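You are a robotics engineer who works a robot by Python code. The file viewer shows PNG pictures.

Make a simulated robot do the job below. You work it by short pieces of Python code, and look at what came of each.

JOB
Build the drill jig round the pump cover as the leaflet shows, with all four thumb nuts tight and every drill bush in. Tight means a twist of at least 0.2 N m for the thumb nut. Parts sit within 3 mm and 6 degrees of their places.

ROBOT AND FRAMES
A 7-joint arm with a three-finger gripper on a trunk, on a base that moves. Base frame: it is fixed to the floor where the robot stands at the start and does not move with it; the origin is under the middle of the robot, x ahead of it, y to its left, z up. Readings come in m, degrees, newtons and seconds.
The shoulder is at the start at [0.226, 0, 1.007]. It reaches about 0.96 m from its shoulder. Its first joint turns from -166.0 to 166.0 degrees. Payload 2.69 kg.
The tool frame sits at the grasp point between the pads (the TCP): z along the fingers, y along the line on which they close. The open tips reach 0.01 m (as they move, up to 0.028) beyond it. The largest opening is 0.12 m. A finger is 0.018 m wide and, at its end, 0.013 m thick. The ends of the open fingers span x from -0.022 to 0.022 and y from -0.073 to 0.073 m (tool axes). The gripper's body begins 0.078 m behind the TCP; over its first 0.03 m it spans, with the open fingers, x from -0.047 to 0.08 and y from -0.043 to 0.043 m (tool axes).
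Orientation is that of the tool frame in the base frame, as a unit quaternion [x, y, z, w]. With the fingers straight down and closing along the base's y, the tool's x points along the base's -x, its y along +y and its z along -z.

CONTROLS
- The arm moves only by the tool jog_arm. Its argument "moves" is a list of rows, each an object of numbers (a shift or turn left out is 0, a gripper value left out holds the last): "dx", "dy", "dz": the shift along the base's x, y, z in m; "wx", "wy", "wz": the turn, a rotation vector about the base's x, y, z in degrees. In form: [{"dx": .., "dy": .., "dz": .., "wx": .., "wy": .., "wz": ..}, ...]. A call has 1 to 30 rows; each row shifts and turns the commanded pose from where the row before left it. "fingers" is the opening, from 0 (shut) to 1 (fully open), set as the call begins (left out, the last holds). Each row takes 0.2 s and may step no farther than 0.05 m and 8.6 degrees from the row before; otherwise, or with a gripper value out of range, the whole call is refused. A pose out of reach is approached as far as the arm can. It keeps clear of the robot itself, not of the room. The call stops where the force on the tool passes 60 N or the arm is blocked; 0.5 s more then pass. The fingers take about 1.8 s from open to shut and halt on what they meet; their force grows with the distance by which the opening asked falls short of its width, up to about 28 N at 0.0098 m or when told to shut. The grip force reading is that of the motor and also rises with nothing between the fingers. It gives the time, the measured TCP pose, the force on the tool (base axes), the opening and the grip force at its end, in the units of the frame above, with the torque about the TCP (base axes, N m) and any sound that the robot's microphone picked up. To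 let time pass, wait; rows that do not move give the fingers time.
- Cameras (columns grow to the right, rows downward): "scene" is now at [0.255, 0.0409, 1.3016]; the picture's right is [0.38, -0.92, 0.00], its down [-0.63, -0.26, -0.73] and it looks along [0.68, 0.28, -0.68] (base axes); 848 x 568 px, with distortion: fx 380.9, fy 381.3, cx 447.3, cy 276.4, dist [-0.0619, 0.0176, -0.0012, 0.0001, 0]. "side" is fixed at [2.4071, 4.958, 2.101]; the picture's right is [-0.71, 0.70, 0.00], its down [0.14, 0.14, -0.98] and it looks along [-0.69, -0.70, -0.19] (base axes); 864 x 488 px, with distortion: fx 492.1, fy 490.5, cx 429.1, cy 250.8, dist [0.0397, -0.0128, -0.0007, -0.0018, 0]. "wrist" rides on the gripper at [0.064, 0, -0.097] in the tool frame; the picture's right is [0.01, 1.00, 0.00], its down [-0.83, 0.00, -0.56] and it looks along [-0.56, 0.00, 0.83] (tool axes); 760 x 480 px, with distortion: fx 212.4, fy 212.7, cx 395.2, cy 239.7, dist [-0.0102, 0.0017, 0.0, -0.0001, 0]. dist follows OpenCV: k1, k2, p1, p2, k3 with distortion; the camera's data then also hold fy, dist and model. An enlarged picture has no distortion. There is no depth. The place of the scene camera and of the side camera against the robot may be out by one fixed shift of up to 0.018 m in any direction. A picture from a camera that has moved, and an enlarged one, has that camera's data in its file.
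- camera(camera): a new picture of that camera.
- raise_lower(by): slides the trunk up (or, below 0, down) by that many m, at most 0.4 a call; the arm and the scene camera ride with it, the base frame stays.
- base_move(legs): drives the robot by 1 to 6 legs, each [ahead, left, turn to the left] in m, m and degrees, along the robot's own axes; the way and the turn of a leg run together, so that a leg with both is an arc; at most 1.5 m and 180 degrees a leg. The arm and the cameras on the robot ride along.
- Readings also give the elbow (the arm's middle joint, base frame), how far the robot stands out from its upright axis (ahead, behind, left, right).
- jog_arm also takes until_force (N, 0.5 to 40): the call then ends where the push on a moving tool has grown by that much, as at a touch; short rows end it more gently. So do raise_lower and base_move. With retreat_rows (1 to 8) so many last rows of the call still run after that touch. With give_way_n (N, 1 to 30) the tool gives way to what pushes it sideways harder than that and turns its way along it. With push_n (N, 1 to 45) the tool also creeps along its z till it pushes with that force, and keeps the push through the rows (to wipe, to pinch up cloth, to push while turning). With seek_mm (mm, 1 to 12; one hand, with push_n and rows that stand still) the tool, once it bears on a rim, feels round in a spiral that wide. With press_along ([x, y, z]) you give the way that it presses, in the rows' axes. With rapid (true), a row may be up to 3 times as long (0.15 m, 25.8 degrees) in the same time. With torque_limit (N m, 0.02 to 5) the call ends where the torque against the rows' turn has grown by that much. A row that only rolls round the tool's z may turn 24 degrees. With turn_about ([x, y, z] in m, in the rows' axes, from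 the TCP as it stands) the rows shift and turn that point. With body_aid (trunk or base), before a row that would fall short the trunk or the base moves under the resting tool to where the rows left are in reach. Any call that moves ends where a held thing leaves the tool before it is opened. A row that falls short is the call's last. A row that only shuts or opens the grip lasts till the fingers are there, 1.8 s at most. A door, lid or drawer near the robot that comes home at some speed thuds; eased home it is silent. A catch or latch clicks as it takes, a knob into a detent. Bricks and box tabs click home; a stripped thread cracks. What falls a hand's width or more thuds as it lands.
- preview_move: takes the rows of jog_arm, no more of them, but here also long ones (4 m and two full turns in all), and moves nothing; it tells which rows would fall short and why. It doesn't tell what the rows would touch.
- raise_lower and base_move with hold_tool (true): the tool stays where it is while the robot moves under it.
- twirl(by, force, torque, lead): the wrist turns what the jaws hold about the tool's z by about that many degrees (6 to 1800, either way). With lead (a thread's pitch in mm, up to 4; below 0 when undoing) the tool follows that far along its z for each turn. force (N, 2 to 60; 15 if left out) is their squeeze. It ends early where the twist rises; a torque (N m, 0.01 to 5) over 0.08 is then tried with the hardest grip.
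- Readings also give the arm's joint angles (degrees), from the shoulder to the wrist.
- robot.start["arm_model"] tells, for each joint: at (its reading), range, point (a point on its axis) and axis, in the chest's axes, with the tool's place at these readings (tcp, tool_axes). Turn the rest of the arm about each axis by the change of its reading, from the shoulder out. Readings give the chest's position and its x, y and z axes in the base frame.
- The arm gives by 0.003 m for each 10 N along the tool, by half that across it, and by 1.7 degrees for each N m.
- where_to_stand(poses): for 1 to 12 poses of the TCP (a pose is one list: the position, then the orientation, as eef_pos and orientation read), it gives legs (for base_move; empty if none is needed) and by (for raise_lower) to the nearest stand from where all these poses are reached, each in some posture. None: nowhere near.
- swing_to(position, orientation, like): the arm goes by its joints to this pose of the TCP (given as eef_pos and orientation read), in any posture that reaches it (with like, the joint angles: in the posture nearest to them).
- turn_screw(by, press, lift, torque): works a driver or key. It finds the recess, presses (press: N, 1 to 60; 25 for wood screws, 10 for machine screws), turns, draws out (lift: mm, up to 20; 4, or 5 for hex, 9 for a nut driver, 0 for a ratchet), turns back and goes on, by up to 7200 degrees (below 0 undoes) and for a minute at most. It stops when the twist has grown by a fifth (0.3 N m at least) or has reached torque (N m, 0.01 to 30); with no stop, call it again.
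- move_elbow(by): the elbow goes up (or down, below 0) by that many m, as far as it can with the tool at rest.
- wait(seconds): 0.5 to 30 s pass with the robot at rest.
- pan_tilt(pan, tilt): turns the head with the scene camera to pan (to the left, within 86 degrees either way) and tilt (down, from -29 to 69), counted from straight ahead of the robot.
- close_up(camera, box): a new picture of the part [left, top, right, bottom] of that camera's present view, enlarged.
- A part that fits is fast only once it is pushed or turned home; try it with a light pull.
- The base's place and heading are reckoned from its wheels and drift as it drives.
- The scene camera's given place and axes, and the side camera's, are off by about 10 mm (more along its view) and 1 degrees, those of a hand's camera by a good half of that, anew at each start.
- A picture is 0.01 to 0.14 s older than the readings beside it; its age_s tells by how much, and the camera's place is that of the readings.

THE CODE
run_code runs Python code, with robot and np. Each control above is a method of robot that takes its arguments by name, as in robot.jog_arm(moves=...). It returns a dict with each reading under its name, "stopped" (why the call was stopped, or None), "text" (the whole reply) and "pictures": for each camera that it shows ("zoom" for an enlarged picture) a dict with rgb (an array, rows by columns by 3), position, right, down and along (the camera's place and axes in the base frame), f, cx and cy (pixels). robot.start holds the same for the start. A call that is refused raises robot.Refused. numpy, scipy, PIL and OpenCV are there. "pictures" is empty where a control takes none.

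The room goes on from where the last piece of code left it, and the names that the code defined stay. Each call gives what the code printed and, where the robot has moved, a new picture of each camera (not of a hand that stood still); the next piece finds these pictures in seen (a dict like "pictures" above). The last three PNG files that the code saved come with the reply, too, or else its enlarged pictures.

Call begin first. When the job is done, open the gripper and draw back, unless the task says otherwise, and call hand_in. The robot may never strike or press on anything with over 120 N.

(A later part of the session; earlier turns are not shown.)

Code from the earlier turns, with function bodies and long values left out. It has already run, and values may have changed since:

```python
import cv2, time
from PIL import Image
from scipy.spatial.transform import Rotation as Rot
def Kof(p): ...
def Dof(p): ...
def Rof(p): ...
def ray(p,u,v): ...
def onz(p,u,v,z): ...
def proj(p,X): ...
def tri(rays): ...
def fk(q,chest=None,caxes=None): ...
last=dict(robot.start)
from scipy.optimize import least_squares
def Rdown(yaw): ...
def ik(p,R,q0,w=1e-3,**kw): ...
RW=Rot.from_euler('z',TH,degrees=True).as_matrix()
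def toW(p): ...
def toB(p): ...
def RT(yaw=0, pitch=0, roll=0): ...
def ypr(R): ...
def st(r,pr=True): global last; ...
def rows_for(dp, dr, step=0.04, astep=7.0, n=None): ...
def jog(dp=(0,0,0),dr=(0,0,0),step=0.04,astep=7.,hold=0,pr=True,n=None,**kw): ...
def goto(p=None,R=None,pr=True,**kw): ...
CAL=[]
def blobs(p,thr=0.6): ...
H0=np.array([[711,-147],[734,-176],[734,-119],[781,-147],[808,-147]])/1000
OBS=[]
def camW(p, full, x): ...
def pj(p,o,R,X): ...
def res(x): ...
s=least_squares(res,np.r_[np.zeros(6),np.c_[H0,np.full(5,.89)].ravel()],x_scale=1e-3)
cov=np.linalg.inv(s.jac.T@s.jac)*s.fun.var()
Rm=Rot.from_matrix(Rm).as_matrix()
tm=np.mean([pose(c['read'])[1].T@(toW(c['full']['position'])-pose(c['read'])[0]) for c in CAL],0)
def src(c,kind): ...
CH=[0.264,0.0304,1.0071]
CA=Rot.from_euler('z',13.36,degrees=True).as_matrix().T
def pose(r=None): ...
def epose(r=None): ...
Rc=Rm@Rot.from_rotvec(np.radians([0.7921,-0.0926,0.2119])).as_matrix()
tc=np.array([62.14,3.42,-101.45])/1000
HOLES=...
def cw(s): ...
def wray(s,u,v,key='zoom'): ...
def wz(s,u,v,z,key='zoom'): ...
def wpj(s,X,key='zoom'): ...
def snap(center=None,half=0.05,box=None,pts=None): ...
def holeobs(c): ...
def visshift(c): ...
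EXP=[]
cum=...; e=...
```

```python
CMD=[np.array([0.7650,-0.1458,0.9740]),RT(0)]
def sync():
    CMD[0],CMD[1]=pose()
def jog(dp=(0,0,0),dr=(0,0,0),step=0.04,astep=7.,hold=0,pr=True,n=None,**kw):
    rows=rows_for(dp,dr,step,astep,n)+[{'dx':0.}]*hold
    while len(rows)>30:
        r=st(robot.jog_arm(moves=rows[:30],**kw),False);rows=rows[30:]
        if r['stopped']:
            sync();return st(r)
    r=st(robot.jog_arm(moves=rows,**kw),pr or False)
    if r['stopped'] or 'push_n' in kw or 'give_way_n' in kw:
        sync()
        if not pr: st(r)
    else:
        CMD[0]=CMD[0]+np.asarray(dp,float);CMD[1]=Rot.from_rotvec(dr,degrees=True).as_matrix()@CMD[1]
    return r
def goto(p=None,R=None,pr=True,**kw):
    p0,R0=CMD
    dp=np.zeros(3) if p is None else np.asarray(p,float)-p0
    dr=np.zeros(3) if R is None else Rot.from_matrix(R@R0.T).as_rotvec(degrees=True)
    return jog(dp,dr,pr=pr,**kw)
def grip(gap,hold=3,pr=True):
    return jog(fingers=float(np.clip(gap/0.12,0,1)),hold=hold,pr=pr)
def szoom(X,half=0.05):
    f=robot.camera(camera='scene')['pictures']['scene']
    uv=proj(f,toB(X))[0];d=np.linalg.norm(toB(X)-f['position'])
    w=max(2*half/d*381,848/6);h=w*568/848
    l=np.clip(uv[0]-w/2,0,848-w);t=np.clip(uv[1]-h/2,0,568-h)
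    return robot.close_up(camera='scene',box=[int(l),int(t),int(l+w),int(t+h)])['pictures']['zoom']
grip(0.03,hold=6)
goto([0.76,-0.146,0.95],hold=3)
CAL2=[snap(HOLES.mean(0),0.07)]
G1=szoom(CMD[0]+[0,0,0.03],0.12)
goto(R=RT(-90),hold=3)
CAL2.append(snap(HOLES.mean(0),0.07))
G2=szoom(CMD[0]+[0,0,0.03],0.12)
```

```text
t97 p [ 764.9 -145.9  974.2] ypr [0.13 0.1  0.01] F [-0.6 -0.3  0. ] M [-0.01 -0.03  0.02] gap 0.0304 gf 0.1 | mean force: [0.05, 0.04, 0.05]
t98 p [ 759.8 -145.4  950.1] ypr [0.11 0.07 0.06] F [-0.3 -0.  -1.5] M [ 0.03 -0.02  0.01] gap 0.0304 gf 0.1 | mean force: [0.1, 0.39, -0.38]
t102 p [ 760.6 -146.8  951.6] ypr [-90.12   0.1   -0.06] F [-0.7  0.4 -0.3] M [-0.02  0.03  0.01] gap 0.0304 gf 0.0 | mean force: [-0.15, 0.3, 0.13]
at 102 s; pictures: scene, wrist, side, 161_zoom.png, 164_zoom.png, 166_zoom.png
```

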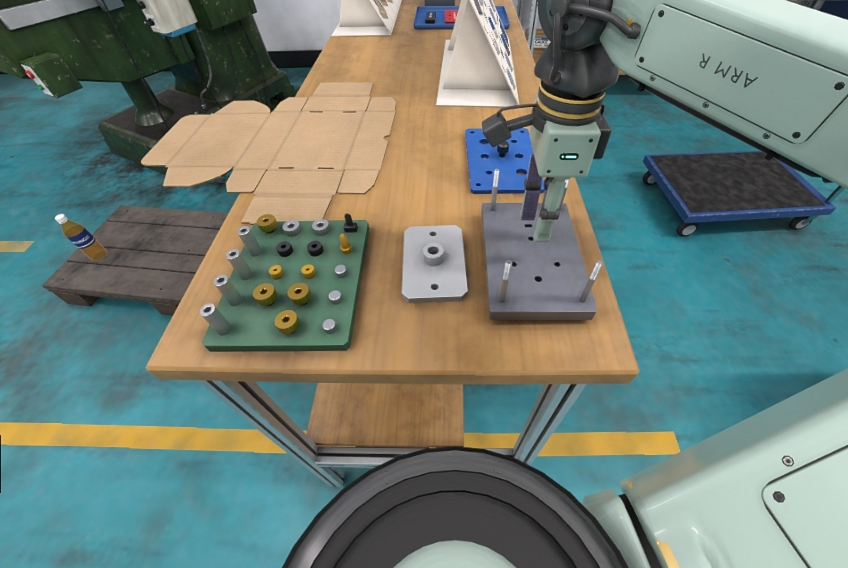

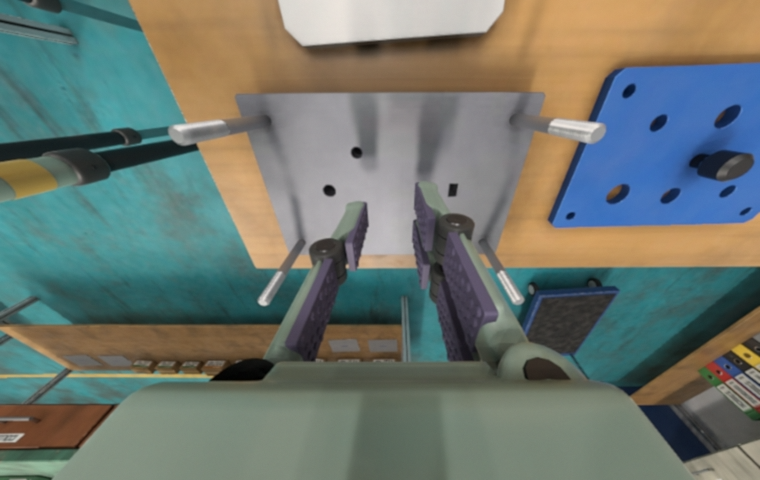

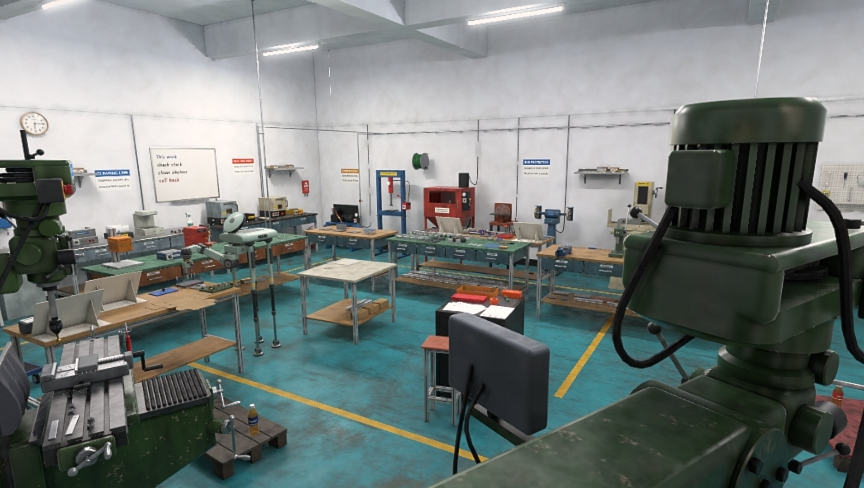

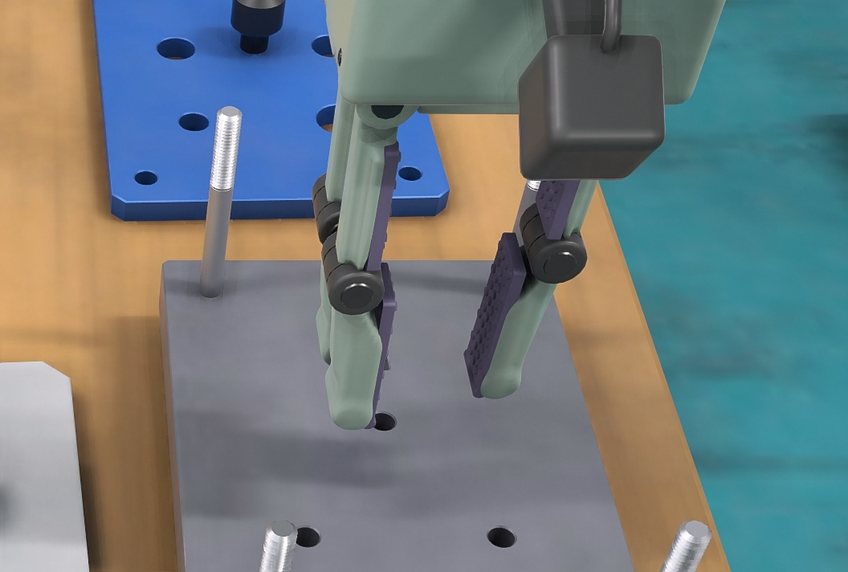

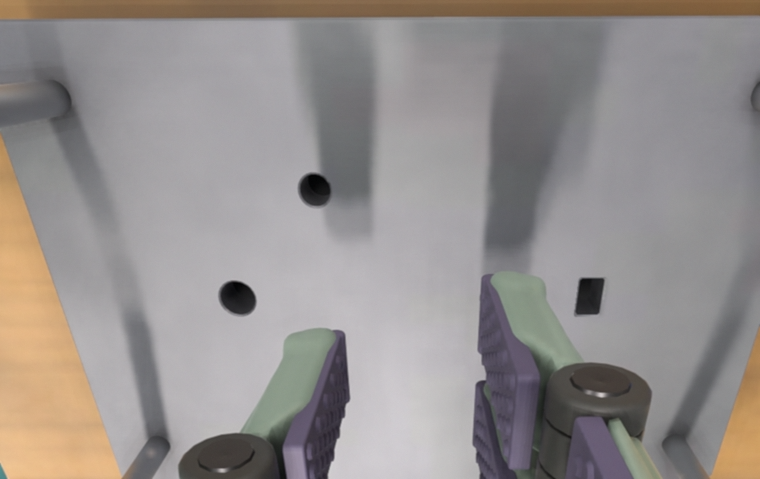

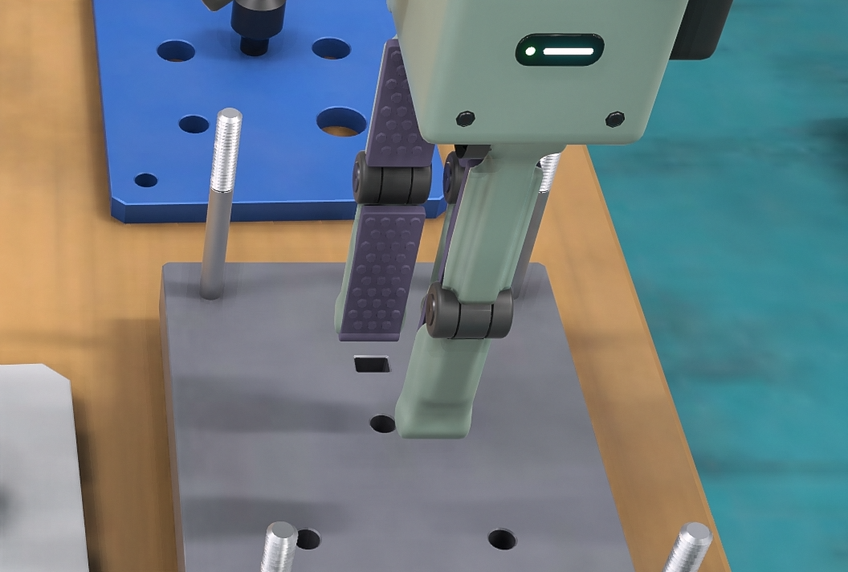

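```python
goto([0.775,-0.146,0.95],RT(-180),hold=3)
CAL2.append(snap(HOLES.mean(0),0.07))
grip(0.08,hold=5)
CAL2.append(snap(HOLES.mean(0),0.07))
goto([0.76,-0.146,0.95],RT(-90),hold=3)
CAL2.append(snap(HOLES.mean(0),0.07))
goto([0.75,-0.146,0.95],RT(0),hold=3)
CAL2.append(snap(HOLES.mean(0),0.07))
ALL=CAL+EXP[::4]+CAL2
OBS=[(i,j,b) for i,c in enumerate(ALL) for j,b in holeobs(c)]
def fksrc(c,kind):
    rd=c['read']
    T,_=fk(rd['joint angles'],chest=CH if kind<1 else rd['chest position'],caxes=CA if kind<2 else rd['chest axes'])
    return toW(T[:3,3]),RW.T@T[:3,:3]
for kind in (0,1,2):
    PS=[fksrc(c,kind) for c in ALL]
    def res2(x):
        out=[];Hs=x[6:].reshape(5,3);Rc=Rm@Rot.from_rotvec(x[:3]).as_matrix();tc=tm+x[3:6]
        for i,j,b in OBS:
            z=ALL[i]['zoom'];P,R=PS[i];o=P+R@tc
            out.append((pj(z,o,R@Rc,Hs[j])[0]-b)/z['f']*np.linalg.norm(Hs[j]-o)*1000)
        return np.array(out).ravel()
    s2=least_squares(res2,np.r_[np.zeros(6),HOLES.ravel()],x_scale=1e-3,loss='soft_l1',f_scale=0.5)
    print(kind,s2.fun.std(),np.degrees(s2.x[:3]),(tm+s2.x[3:6])*1000,s2.x[6:9])
for c in ALL: print(c['read']['chest position'],c['read']['chest axes'][0],c['read']['chest axes'][2],c['read']['robot x, y, heading'],c['read']['trunk travel left (down, up)'])
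```

```text
t105 p [ 775.2 -145.9  950.7] ypr [-179.95   -0.16   -0.12] F [-0.5 -1.1 -0.2] M [0.   0.01 0.  ] gap 0.0304 gf 0.2 | mean force: [0.1, 0.04, -0.08]
t107 p [ 775.2 -145.9  950.7] ypr [-179.95   -0.16   -0.12] F [ 0.5 -0.5 -0.5] M [-0.01  0.01  0.01] gap 0.08 gf 0.1 | mean force: [0.05, -0.23, -0.11]
t110 p [ 760.5 -146.3  949.3] ypr [-89.94  -0.09  -0.02] F [ 0.2 -0.1 -0.2] M [0.   0.02 0.01] gap 0.08 gf 0.0 | mean force: [0.2, 0.07, -0.08]
t114 p [ 750.7 -146.7  949.8] ypr [0.08 0.05 0.06] F [-0.5  0.   0.2] M [ 0.02 -0.04 -0.01] gap 0.08 gf 0.2 | mean force: [-0.03, -0.08, 0.09]
0 0.37265511710427823 [0.2109 0.1629 0.2256] [  64.5626    2.2927 -100.5693] [ 0.7076 -0.146   0.879 ]
1 0.5880330304345263 [0.2114 0.014  0.2743] [  63.879     2.7299 -101.7544] [ 0.7082 -0.1462  0.8813]
2 0.5894609718673873 [0.2125 0.0126 0.2717] [  63.8823    2.7374 -101.7617] [ 0.7082 -0.1463  0.8813]
[0.2639, 0.0305, 1.0071] [0.973, 0.231, 0.0] [0.0, 0.0, 1.0] [0.1433, 0.0008, 13.4] [-0.584, 0.029]
[0.2639, 0.0305, 1.0071] [0.973, 0.231, 0.0001] [-0.0001, 0.0, 1.0] [0.1432, 0.0008, 13.4] [-0.584, 0.029]
[0.2639, 0.0305, 1.0071] [0.973, 0.231, 0.0] [0.0, 0.0, 1.0] [0.1433, 0.0008, 13.4] [-0.584, 0.029]
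[0.2641, 0.0306, 1.0086] [0.973, 0.231, 0.0] [0.0, 0.0, 1.0] [0.1433, 0.0008, 13.4] [-0.584, 0.029]
[0.2642, 0.0308, 1.0077] [0.973, 0.231, 0.0] [0.0, 0.0, 1.0] [0.1433, 0.0008, 13.4] [-0.584, 0.029]
[0.2644, 0.0298, 1.0094] [0.973, 0.231, 0.0] [0.0, 0.0, 1.0] [0.1433, 0.0008, 13.4] [-0.584, 0.029]
[0.2651, 0.03, 1.0058] [0.973, 0.231, 0.0] [0.0, 0.0, 1.0] [0.1433, 0.0008, 13.4] [-0.584, 0.029]
[0.265, 0.03, 1.0058] [0.973, 0.231, 0.0] [0.0, 0.0, 1.0] [0.1433, 0.0008, 13.4] [-0.584, 0.029]
[0.264, 0.0306, 1.0054] [0.973, 0.231, 0.0] [0.0, 0.0, 1.0] [0.1433, 0.0008, 13.4] [-0.584, 0.029]
[0.264, 0.0306, 1.0059] [0.973, 0.231, 0.0] [0.0, 0.0, 1.0] [0.1433, 0.0008, 13.4] [-0.584, 0.029]
[0.264, 0.0306, 1.0059] [0.973, 0.231, 0.0] [0.0, 0.0, 1.0] [0.1433, 0.0008, 13.4] [-0.584, 0.029]
[0.2646, 0.031, 1.0085] [0.973, 0.231, 0.0] [0.0, 0.0, 1.0] [0.1433, 0.0008, 13.4] [-0.584, 0.029]
[0.2645, 0.031, 1.0086] [0.973, 0.231, 0.0] [0.0, 0.0, 1.0] [0.1433, 0.0008, 13.4] [-0.584, 0.029]
[0.2646, 0.031, 1.0086] [0.973, 0.231, 0.0] [0.0, 0.0, 1.0] [0.1433, 0.0008, 13.4] [-0.584, 0.029]
[0.2646, 0.0307, 1.0087] [0.973, 0.231, 0.0001] [-0.0001, 0.0, 1.0] [0.1433, 0.0008, 13.4] [-0.584, 0.029]
[0.2642, 0.0294, 1.0076] [0.973, 0.231, 0.0] [0.0, -0.0001, 1.0] [0.1433, 0.0008, 13.4] [-0.584, 0.029]
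[0.2641, 0.0294, 1.0076] [0.973, 0.231, 0.0] [0.0, 0.0001, 1.0] [0.1433, 0.0008, 13.4] [-0.584, 0.029]
[0.2641, 0.0294, 1.0077] [0.973, 0.231, 0.0] [0.0, 0.0, 1.0] [0.1433, 0.0008, 13.4] [-0.584, 0.029]
[0.2641, 0.0294, 1.0077] [0.973, 0.231, 0.0] [0.0, 0.0, 1.0] [0.1433, 0.0008, 13.4] [-0.584, 0.029]
[0.2642, 0.0294, 1.0077] [0.973, 0.231, 0.0] [0.0, 0.0, 1.0] [0.1433, 0.0008, 13.4] [-0.584, 0.029]
[0.2642, 0.0294, 1.0077] [0.973, 0.231, -0.0001] [0.0001, 0.0, 1.0] [0.1433, 0.0008, 13.4] [-0.584, 0.029]
[0.2653, 0.0307, 1.0058] [0.973, 0.231, 0.0] [0.0, 0.0, 1.0] [0.1433, 0.0008, 13.4] [-0.584, 0.029]
[0.2642, 0.0295, 1.0066] [0.973, 0.231, 0.0] [0.0, 0.0, 1.0] [0.1433, 0.0008, 13.4] [-0.584, 0.029]
[0.2642, 0.0295, 1.0066] [0.973, 0.231, 0.0] [0.0, 0.0, 1.0] [0.1433, 0.0008, 13.4] [-0.584, 0.029]
[0.2639, 0.0305, 1.007] [0.973, 0.231, 0.0] [0.0, 0.0, 1.0] [0.1433, 0.0008, 13.4] [-0.584, 0.029]
[0.264, 0.0306, 1.0076] [0.973, 0.231, 0.0] [0.0, 0.0, 1.0] [0.1433, 0.0008, 13.4] [-0.584, 0.029]
at 114 s; pictures: scene, wrist, side, 173_zoom.png, 176_zoom.png, 179_zoom.png
```

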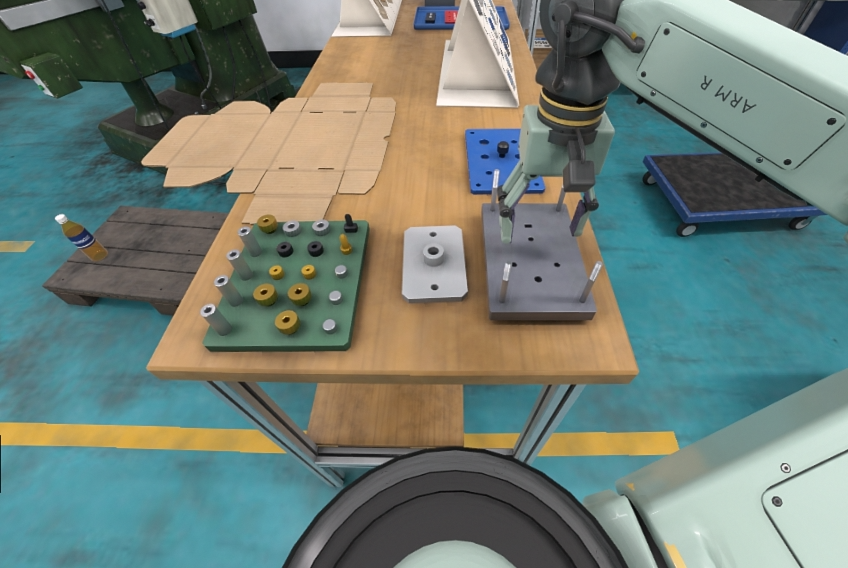

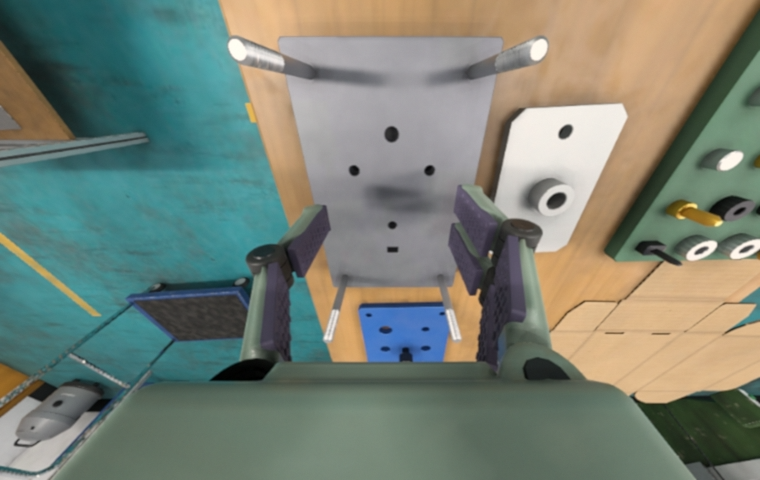

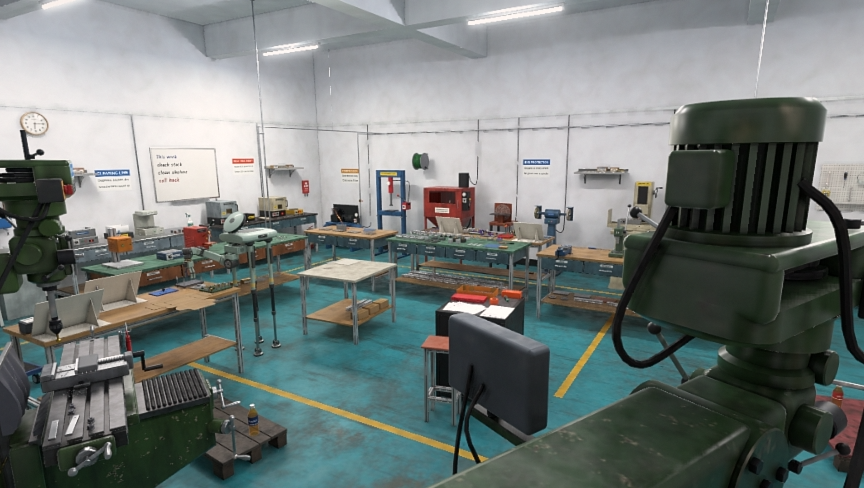

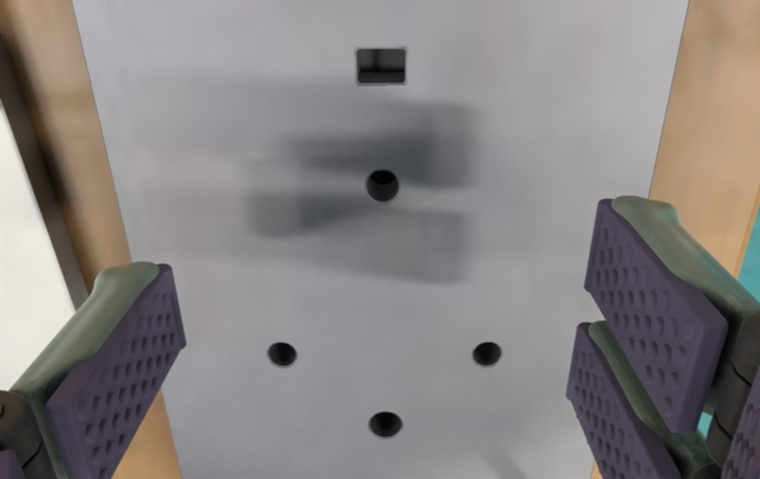

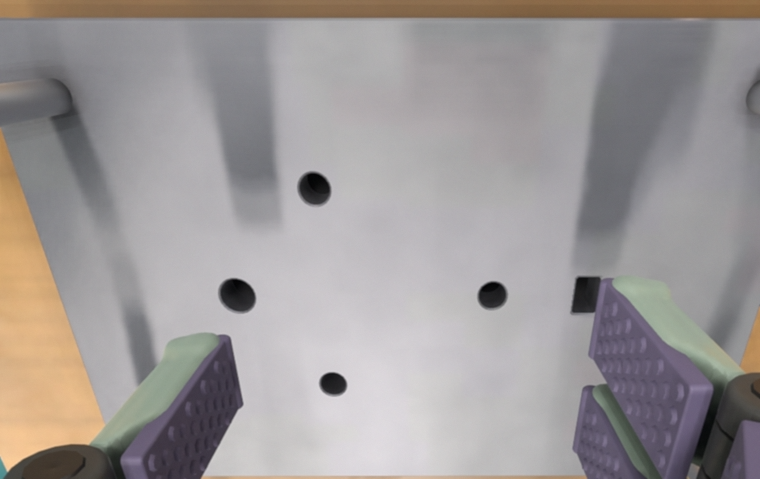

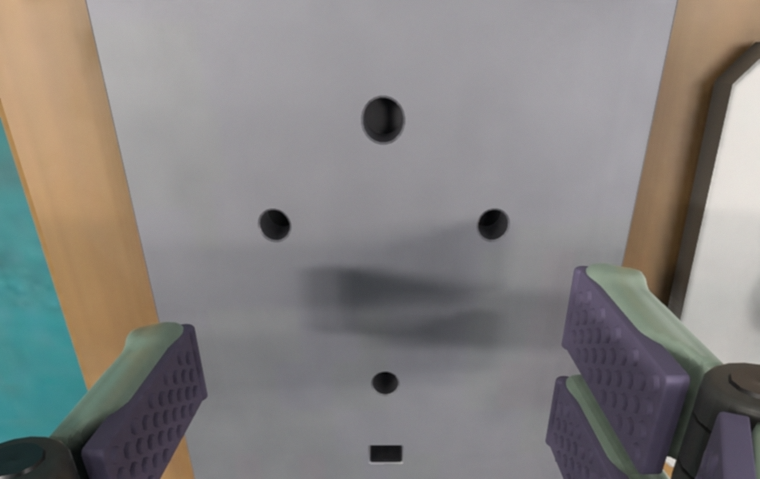

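```python
PS=[fksrc(c,0) for c in ALL];N=len(ALL)
def res3(x):
    out=[];Hs=np.c_[x[6:16].reshape(5,2),np.full(5,x[16])];Rc=Rm@Rot.from_rotvec(x[:3]).as_matrix();tc=tm+x[3:6]
    d=x[17:].reshape(N,6);DR=Rot.from_rotvec(d[:,3:]).as_matrix()
    for i,j,b in OBS:
        z=ALL[i]['zoom'];P,R=PS[i];R=DR[i]@R;o=P+d[i,:3]+R@tc
        c=(Hs[j]-o)@(R@Rc)
        out.append((np.array([c[0]/c[2]*z['f']+z['cx'],c[1]/c[2]*z['f']+z['cy']])-b)/0.5)
    return np.r_[np.array(out).ravel(),(d[:,:3]/0.0005).ravel(),(d[:,3:]/np.radians(0.06)).ravel()]
s3=least_squares(res3,np.r_[np.zeros(6),HOLES[:,:2].ravel(),0.879,np.zeros(6*N)],x_scale=1e-3,loss='soft_l1',f_scale=2)
x=s3.x
print(np.degrees(x[:3]),(tm+x[3:6])*1000,x[6:17]*1000,'pix rms',s3.fun[:2*len(OBS)].std()*.5)
cov=np.linalg.inv(s3.jac.T@s3.jac);sd=np.sqrt(np.diag(cov));print(np.degrees(sd[:3]),sd[3:17]*1000)
d=x[17:].reshape(N,6)
for i in range(N): print(i,(d[i,:3]*1000).round(2),np.degrees(d[i,3:]).round(2),((toW(np.array(ALL[i]['read']['chest position'])-CH))*1000).round(1))
Rc=Rm@Rot.from_rotvec(x[:3]).as_matrix();tc=tm+x[3:6];HOLES=np.c_[x[6:16].reshape(5,2),np.full(5,x[16])]
for i,c in enumerate(ALL): c['d']=d[i]
def cw(s):
    P,R=pose(s['read'])
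    if 'd' in s: P=P+s['d'][:3];R=Rot.from_rotvec(s['d'][3:]).as_matrix()@R
    return P+R@tc,R@Rc
```

```text
[0.256  0.1644 0.2656] [  64.3044    2.2677 -100.8937] [ 707.8    -145.9889  733.9464 -175.8652  733.6809 -115.8756  783.7792 -145.6652  811.7256 -145.5038  879.3937] pix rms 0.1597465843686391
[0.0918 0.1397 0.1739] [0.4156 0.4393 0.8742 0.2352 0.2476 0.2055 0.202  0.19   0.1959 0.1343 0.136  0.1841 0.1961 0.91  ]
0 [0.24 0.27 0.15] [ 0.01 -0.01  0.01] [-0.1  0.1  0. ]
1 [-0.01  0.46  0.1 ] [ 0.01 -0.    0.01] [-0.1  0.1  0. ]
2 [ 0.13 -0.23  0.22] [-0.01 -0.   -0.01] [-0.1  0.1  0. ]
3 [ 0.38 -0.39  0.89] [-0.01 -0.02 -0.  ] [0.1 0.2 1.5]
4 [ 0.27 -0.44  0.18] [-0.01 -0.02 -0.04] [0.3 0.3 0.6]
5 [-0.11 -0.27  0.61] [-0.01  0.01 -0.01] [ 0.3 -0.7  2.3]
6 [-0.15 -0.08 -0.37] [-0.    0.    0.01] [ 1.  -0.6 -1.3]
7 [-0.08  0.31 -0.33] [ 0.02 -0.    0.03] [ 0.9 -0.6 -1.3]
8 [-0.19  0.32 -1.22] [0.02 0.01 0.03] [ 0.   0.2 -1.7]
9 [-0.25  0.01 -0.71] [0.01 0.01 0.  ] [ 0.   0.2 -1.2]
10 [-0.05 -0.1  -0.99] [-0.    0.   -0.01] [ 0.   0.2 -1.2]
11 [ 0.16 -0.15  0.47] [-0.   -0.01 -0.03] [0.7 0.4 1.4]
12 [ 0.18 -0.08  0.45] [-0.   -0.01 -0.01] [0.6 0.5 1.5]
13 [-0.26  0.15  0.16] [ 0.01 -0.   -0.02] [0.7 0.4 1.5]
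14 [-0.15 -0.2   1.15] [ 0.   -0.   -0.01] [0.7 0.2 1.6]
15 [-0.36 -0.39 -0.06] [-0.01  0.01 -0.01] [-0.  -1.   0.5]
16 [-0.32 -0.06 -0.29] [-0.    0.01 -0.  ] [-0.1 -1.   0.5]
17 [0.44 0.5  0.17] [ 0.01 -0.01  0.02] [-0.1 -1.   0.6]
18 [-0.43 -0.2  -0.01] [-0.    0.01 -0.  ] [-0.1 -1.   0.6]
19 [-0.15 -0.17  0.02] [-0.  0. -0.] [-0.  -1.   0.6]
20 [ 0.25 -0.34  0.02] [-0.   -0.   -0.01] [-0.  -1.   0.6]
21 [-0.43  0.48 -0.91] [0.01 0.01 0.01] [ 1.3 -0.  -1.3]
22 [ 0.33 -0.02 -0.18] [-0.   -0.01 -0.01] [-0.  -0.9 -0.5]
23 [ 0.22  0.01 -0.27] [ 0.   -0.01 -0.  ] [-0.  -0.9 -0.5]
24 [0.04 0.38 0.34] [0.01 0.01 0.03] [-0.1  0.1 -0.1]
25 [0.29 0.32 0.08] [ 0.   -0.01  0.03] [0.  0.2 0.5]
at 114 s; pictures: none, as the robot has not moved
```

```python
def pose(r=None):
    r=r or last
    ch=np.array(CH);ch[2]+=0.5*(r['chest position'][2]-CH[2])
    T,_=fk(r['joint angles'],chest=ch,caxes=CA)
    return toW(T[:3,3]),RW.T@T[:3,:3]
def pose0(r):
    T,_=fk(r['joint angles'],chest=CH,caxes=CA)
    return toW(T[:3,3]),RW.T@T[:3,:3]
def cw(s):
    if 'd' in s:
        P,R=pose0(s['read']);P=P+s['d'][:3];R=Rot.from_rotvec(s['d'][3:]).as_matrix()@R
    else: P,R=pose(s['read'])
    return P+R@tc,R@Rc
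grip(0.02,hold=6)
goto([0.76,-0.146,0.915],hold=2)
r=jog([0,0,-0.014],step=0.001,until_force=2.5);print(r['text'])
st(robot.wait(seconds=0.5))
T1=snap(CMD[0]+[0,0,-0.028],0.04)
jog([0,0,0.03],hold=2)
```

```text
t116 p [ 750.7 -146.7  950. ] ypr [0.08 0.05 0.06] F [-0.7  0.6  0. ] M [ 0.01 -0.04  0.  ] gap 0.0203 gf 0.1 | mean force: [0.06, 0.01, -0.04]
t117 p [ 761.6 -146.6  915.1] ypr [0.13 0.07 0.01] F [-0.5  0.1  0.3] M [-0.01 -0.02 -0.03] gap 0.0203 gf 0.1 | mean force: [0.76, 0.12, -1.03]
t119 p [ 760.8 -145.9  909.6] ypr [0.12 0.   0.05] F [-0.8  0.1  0.4] M [0.   0.01 0.01] gap 0.0203 gf 0.1 | stopped in row 10: the force on the tool changed by as much as was asked; the commanded pose now lies on the row's line, as far along as the tool got
t: 119.3
eef_pos: [0.7742, 0.0333, 0.9072]
orientation: [-0.118, 0.993, 0.0, 0.0]
force: [-0.8, -0.1, 0.4]
moment: [0.0, 0.01, 0.01]
finger_gap: 0.0203
grip_force: 0.1
joint angles: [76.9, 103.1, -76.1, 117.1, -71.9, 96.0, -137.4]
elbow: [0.5467, -0.2452, 1.096]
joints allow a turn about the tool's z of: [90.0, -30.0]
trunk travel left (down, up): [-0.582, 0.031]
robot x, y, heading: [0.1432, 0.0008, 13.4]
stands out: [0.674, 0.306, 0.306, 0.405]
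chest position: [0.2641, 0.0296, 1.0055]
chest axes: [[0.973, 0.231, 0.0], [-0.231, 0.973, 0.0], [0.0, 0.0, 1.0]]
head pan, tilt: [0.0, 50.0]
stopped in row 10: the force on the tool changed by as much as was asked; the commanded pose now lies on the row's line, as far along as the tool got
t120 p [ 760.6 -146.6  909.6] ypr [0.02 0.   0.05] F [ 1.  -0.4  0.5] M [ 0.02 -0.01  0.01] gap 0.0203 gf 0.1 | mean force: [0.02, 0.22, 0.12]
t121 p [ 760.5 -146.3  939.4] ypr [0.09 0.07 0.12] F [-0.1  0.3  1. ] M [-0.02  0.    0.02] gap 0.0203 gf 0.0 | mean force: [-0.3, 0.14, 0.63]
at 121 s; pictures: scene, wrist, side, 186_zoom.png
```

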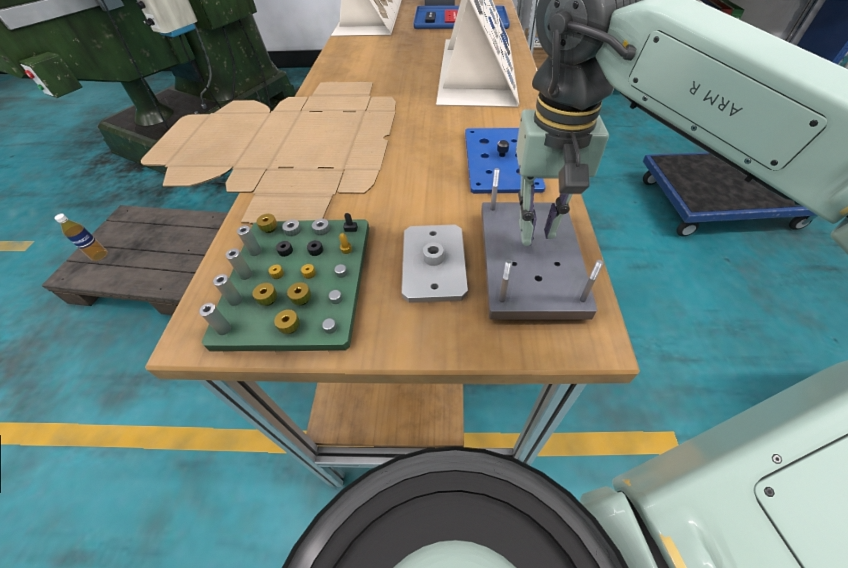

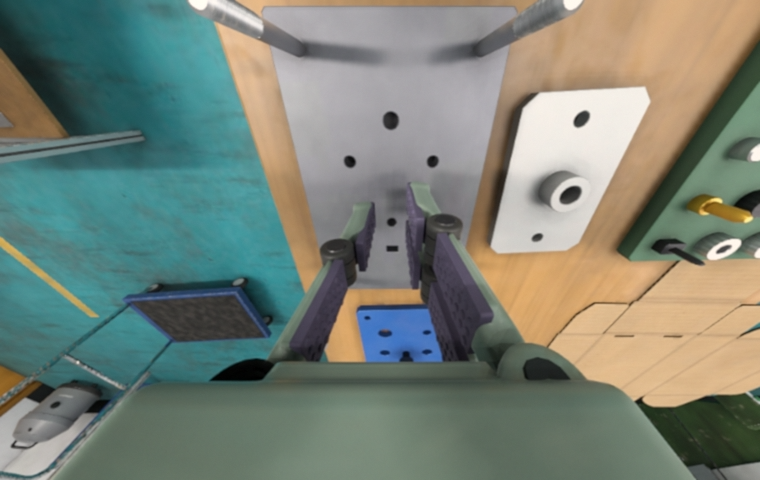

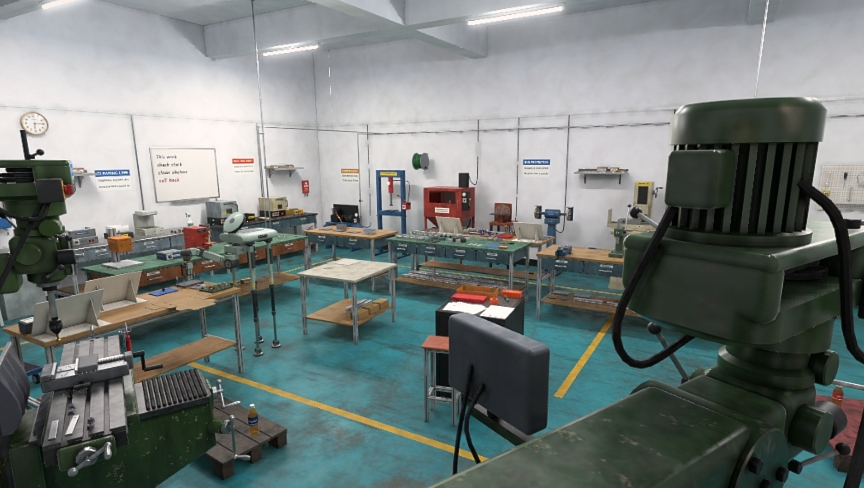

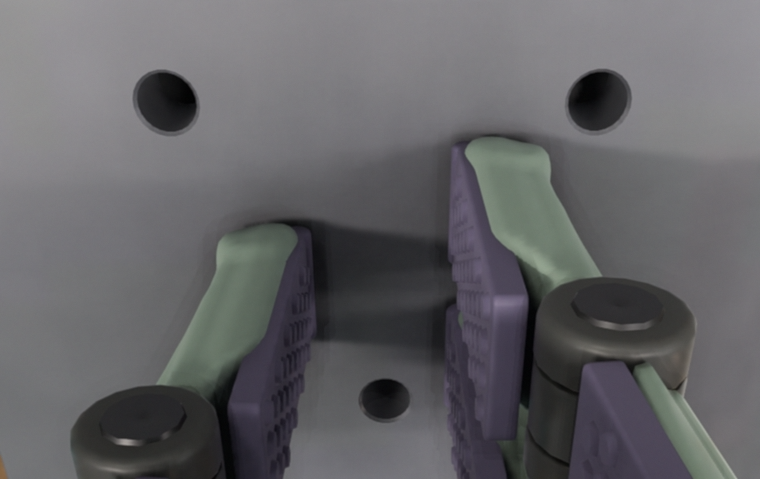

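```python
def pose(r=None):
    r=r or last
    ch=np.array(CH);ch[2]=0.5*r['chest position'][2]+0.5*(CH[2]-(r['trunk travel left (down, up)'][1]-0.029))
    T,_=fk(r['joint angles'],chest=ch,caxes=CA)
    return toW(T[:3,3]),RW.T@T[:3,:3]
def tray_(s,u,v,key='zoom'):
    p=s[key]
    n=cv2.undistortPoints(np.array([[[u,v]]],float),Kof(p),Dof(p))[0,0]
    d=Rc@np.r_[n,1];return tc,d/np.linalg.norm(d)
def tz(s,u,v,z,key='zoom'):
    o,d=tray_(s,u,v,key);return o+d*(z-o[2])/d[2]
print(pose(T1['read'])[0],visshift(T1))
for uv in [(311,228),(317,338),(452,145),(448,260),(446,308),(445,400),(218,240),(549,155)]:
    print(uv,tz(T1,*uv,0.028)*1000)
sync()
goto([0.76,-0.146,1.0],hold=0,fingers=0.8)
SV=[]
def sv(p,yaw,cs,half=0.05):
    goto(p,RT(yaw),hold=3)
    for c in cs: SV.append(snap(c,half))
sv([0.76,0.0,0.98],0,[[0.76,-0.005,0.865]],0.075)
sv([0.70,0.15,0.98],0,[[0.68,0.14,0.87],[0.68,0.23,0.88]],0.055)
```

```text
[ 0.7606 -0.1466  0.9086] (array([ 0.0004,  0.0004, -0.001 ]), 3, np.float64(0.6513571700233695))
(311, 228) [  8.196  -10.4114  28.    ]
(317, 338) [-10.8514 -10.422   28.    ]
(452, 145) [20.8884 10.302  28.    ]
(448, 260) [ 2.9361 10.2812 28.    ]
(446, 308) [-5.3837 10.2193 28.    ]
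(445, 400) [-22.9418  10.5664  28.    ]
(218, 240) [  6.2496 -24.5395  28.    ]
(549, 155) [19.4347 24.2537 28.    ]
t122 p [ 759.1 -146.4 1000.3] ypr [ 0.16 -0.17  0.15] F [-0.3 -0.5 -0.4] M [ 0.01 -0.03 -0.02] gap 0.0956 gf 0.0 | 
t123 p [759.7   0.6 981. ] ypr [ 0.01 -0.17 -0.09] F [-0.2 -0.8  0.1] M [ 0.03 -0.04 -0.01] gap 0.0956 gf 0.0 | mean force: [-0.15, 0.57, 0.1]
t125 p [699.6 150.4 978.3] ypr [ 0.02 -0.11 -0.11] F [ 0.3  0.2 -0.7] M [0.03 0.03 0.01] gap 0.0956 gf 0.0 | mean force: [-0.71, 0.48, 0.03]
at 125 s; pictures: scene, wrist, side, 192_zoom.png, 195_zoom.png, 197_zoom.png
```

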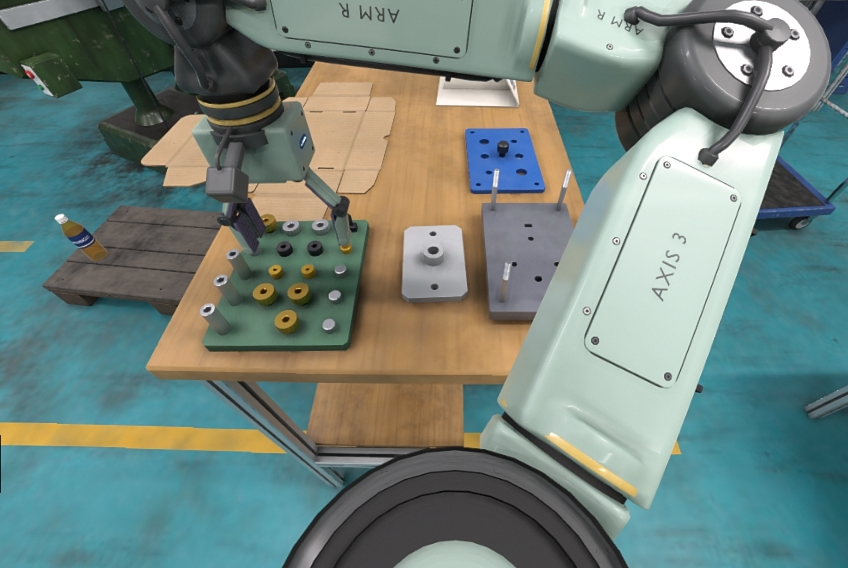

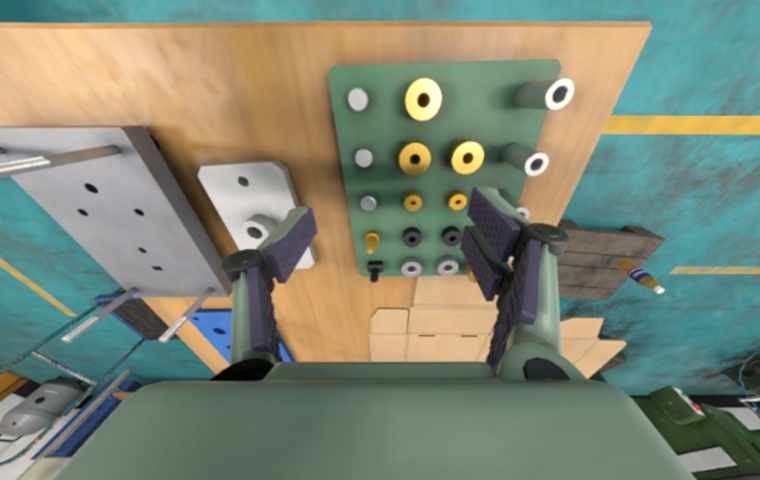

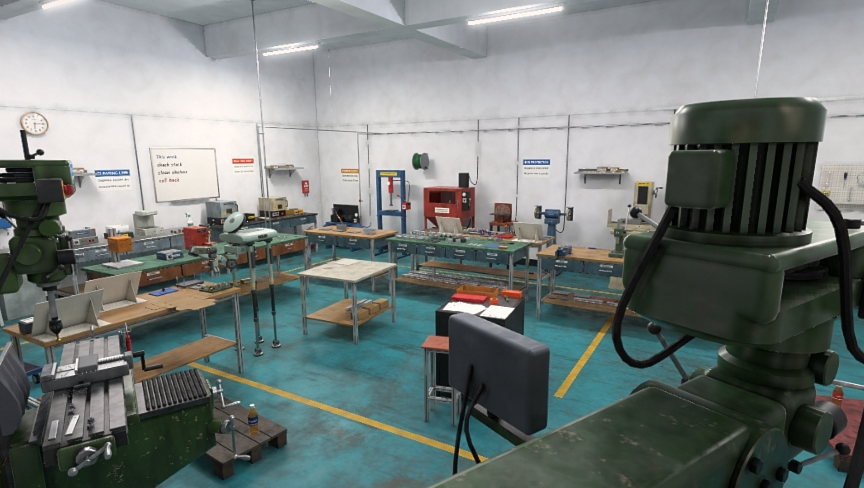

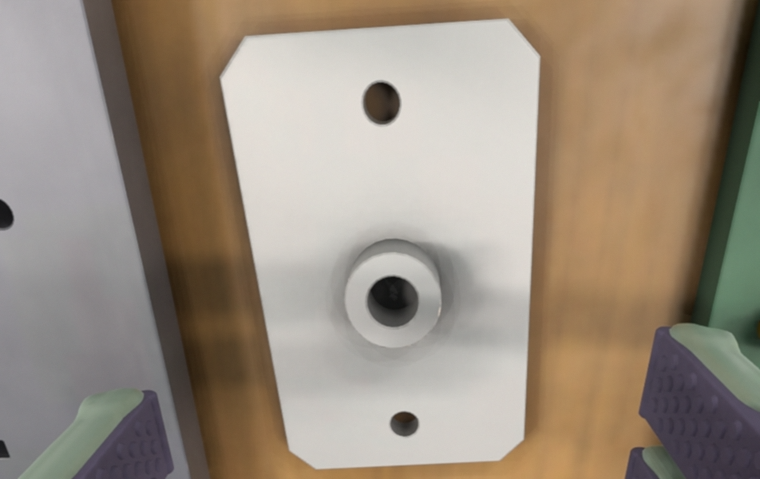

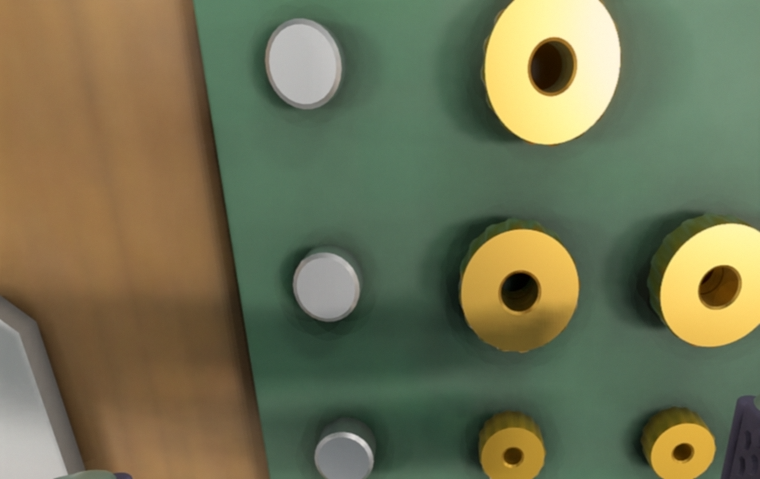

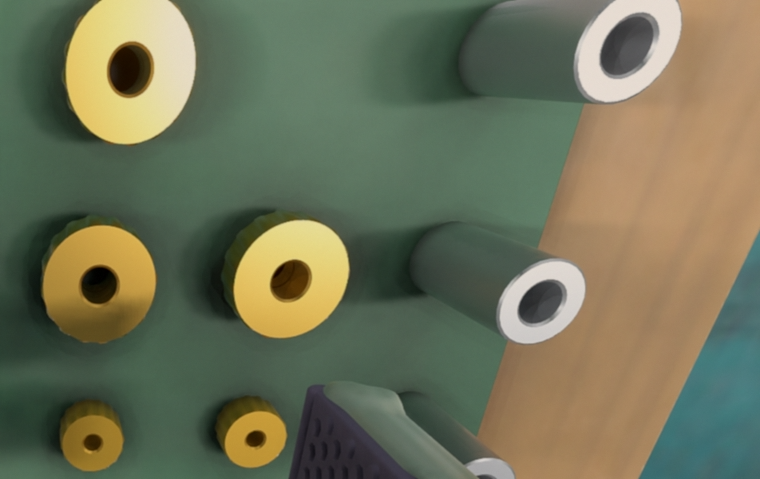

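```python
def sv(p,yaw,pts_list):
    goto(p,RT(yaw),hold=3)
    for pts in pts_list: SV.append(snap(pts=np.array(pts)))
def rect(x0,x1,y0,y1,z): return [[x,y,z] for x in (x0,x1) for y in (y0,y1)]
sv([0.80,0.19,0.985],0,[rect(0.72,0.84,0.10,0.19,0.875),rect(0.72,0.84,0.19,0.28,0.89)])
sv([0.74,0.19,1.0],-90,[rect(0.63,0.74,0.11,0.28,0.88),rect(0.74,0.85,0.11,0.28,0.88)])
sv([0.74,0.19,1.0],-180,[rect(0.63,0.74,0.11,0.28,0.88),rect(0.74,0.85,0.11,0.28,0.88)])
sv([0.76,0.0,0.99],-180,[rect(0.69,0.84,-0.05,0.05,0.865)])
sv([0.76,0.0,0.99],-90,[rect(0.69,0.84,-0.05,0.05,0.865)])
def ortho(s,c,half,z,res=0.0002,key='zoom'):
    hx,hy=(half,half) if np.isscalar(half) else half
    xs=np.arange(c[0]+hx,c[0]-hx,-res);ys=np.arange(c[1]+hy,c[1]-hy,-res)
    X,Y=np.meshgrid(xs,ys,indexing='ij')
    p=s[key];o,R=cw(s)
    C=(np.stack([X,Y,np.full_like(X,z)],-1)-o)@R
    if key=='zoom':
        u=C[...,0]/C[...,2]*p['f']+p['cx'];v=C[...,1]/C[...,2]*p['f']+p['cy']
    else:
        uv=cv2.projectPoints(C.reshape(-1,3),np.zeros(3),np.zeros(3),Kof(p),Dof(p))[0].reshape(X.shape+(2,));u,v=uv[...,0],uv[...,1]
    return cv2.remap(p['rgb'],u.astype(np.float32),v.astype(np.float32),cv2.INTER_CUBIC)
def save(im,name): Image.fromarray(np.ascontiguousarray(im)).save(name)
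def mosaic(ims,nc,name,scale=1):
    h=max(i.shape[0] for i in ims);w=max(i.shape[1] for i in ims)
    nr=-(-len(ims)//nc);M=np.zeros((nr*h,nc*w,3),np.uint8)
    for k,i in enumerate(ims): M[k//nc*h:k//nc*h+i.shape[0],k%nc*w:k%nc*w+i.shape[1]]=i
    if scale!=1: M=cv2.resize(M,None,fx=scale,fy=scale,interpolation=cv2.INTER_AREA)
    save(M,name)
mosaic([s['zoom']['rgb'] for s in SV[3:]],2,'sv.png',0.8)
```

```text
t126 p [800.5 190.4 984.3] ypr [ 0.11 -0.12  0.02] F [-0.1 -0.1 -0.2] M [0.03 0.01 0.02] gap 0.0956 gf 0.1 | mean force: [0.96, 0.36, -0.09]
t130 p [ 740.   189.4 1000.8] ypr [-89.82  -0.13   0.  ] F [ 1.   0.9 -0.5] M [0.01 0.04 0.03] gap 0.0956 gf 0.2 | mean force: [0.07, -0.2, -0.31]
t133 p [ 739.1  190.2 1001. ] ypr [-179.86    0.01   -0.03] F [0.5 0.2 0. ] M [-0.02 -0.01 -0.01] gap 0.0956 gf 0.1 | mean force: [0.0, 0.25, 0.25]
t135 p [760.2  -1.1 990.5] ypr [-179.93   -0.06   -0.07] F [ 0.4  0.6 -0.1] M [-0.02  0.01  0.02] gap 0.0956 gf 0.0 | mean force: [-0.03, -0.75, -0.11]
t138 p [759.7  -0.6 988.9] ypr [-89.85   0.04  -0.09] F [-0.2  0.4  0.3] M [ 0.03 -0.01  0.  ] gap 0.0956 gf 0.1 | mean force: [0.17, 0.03, 0.05]
at 138 s; pictures: scene, wrist, side, sv.png
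```

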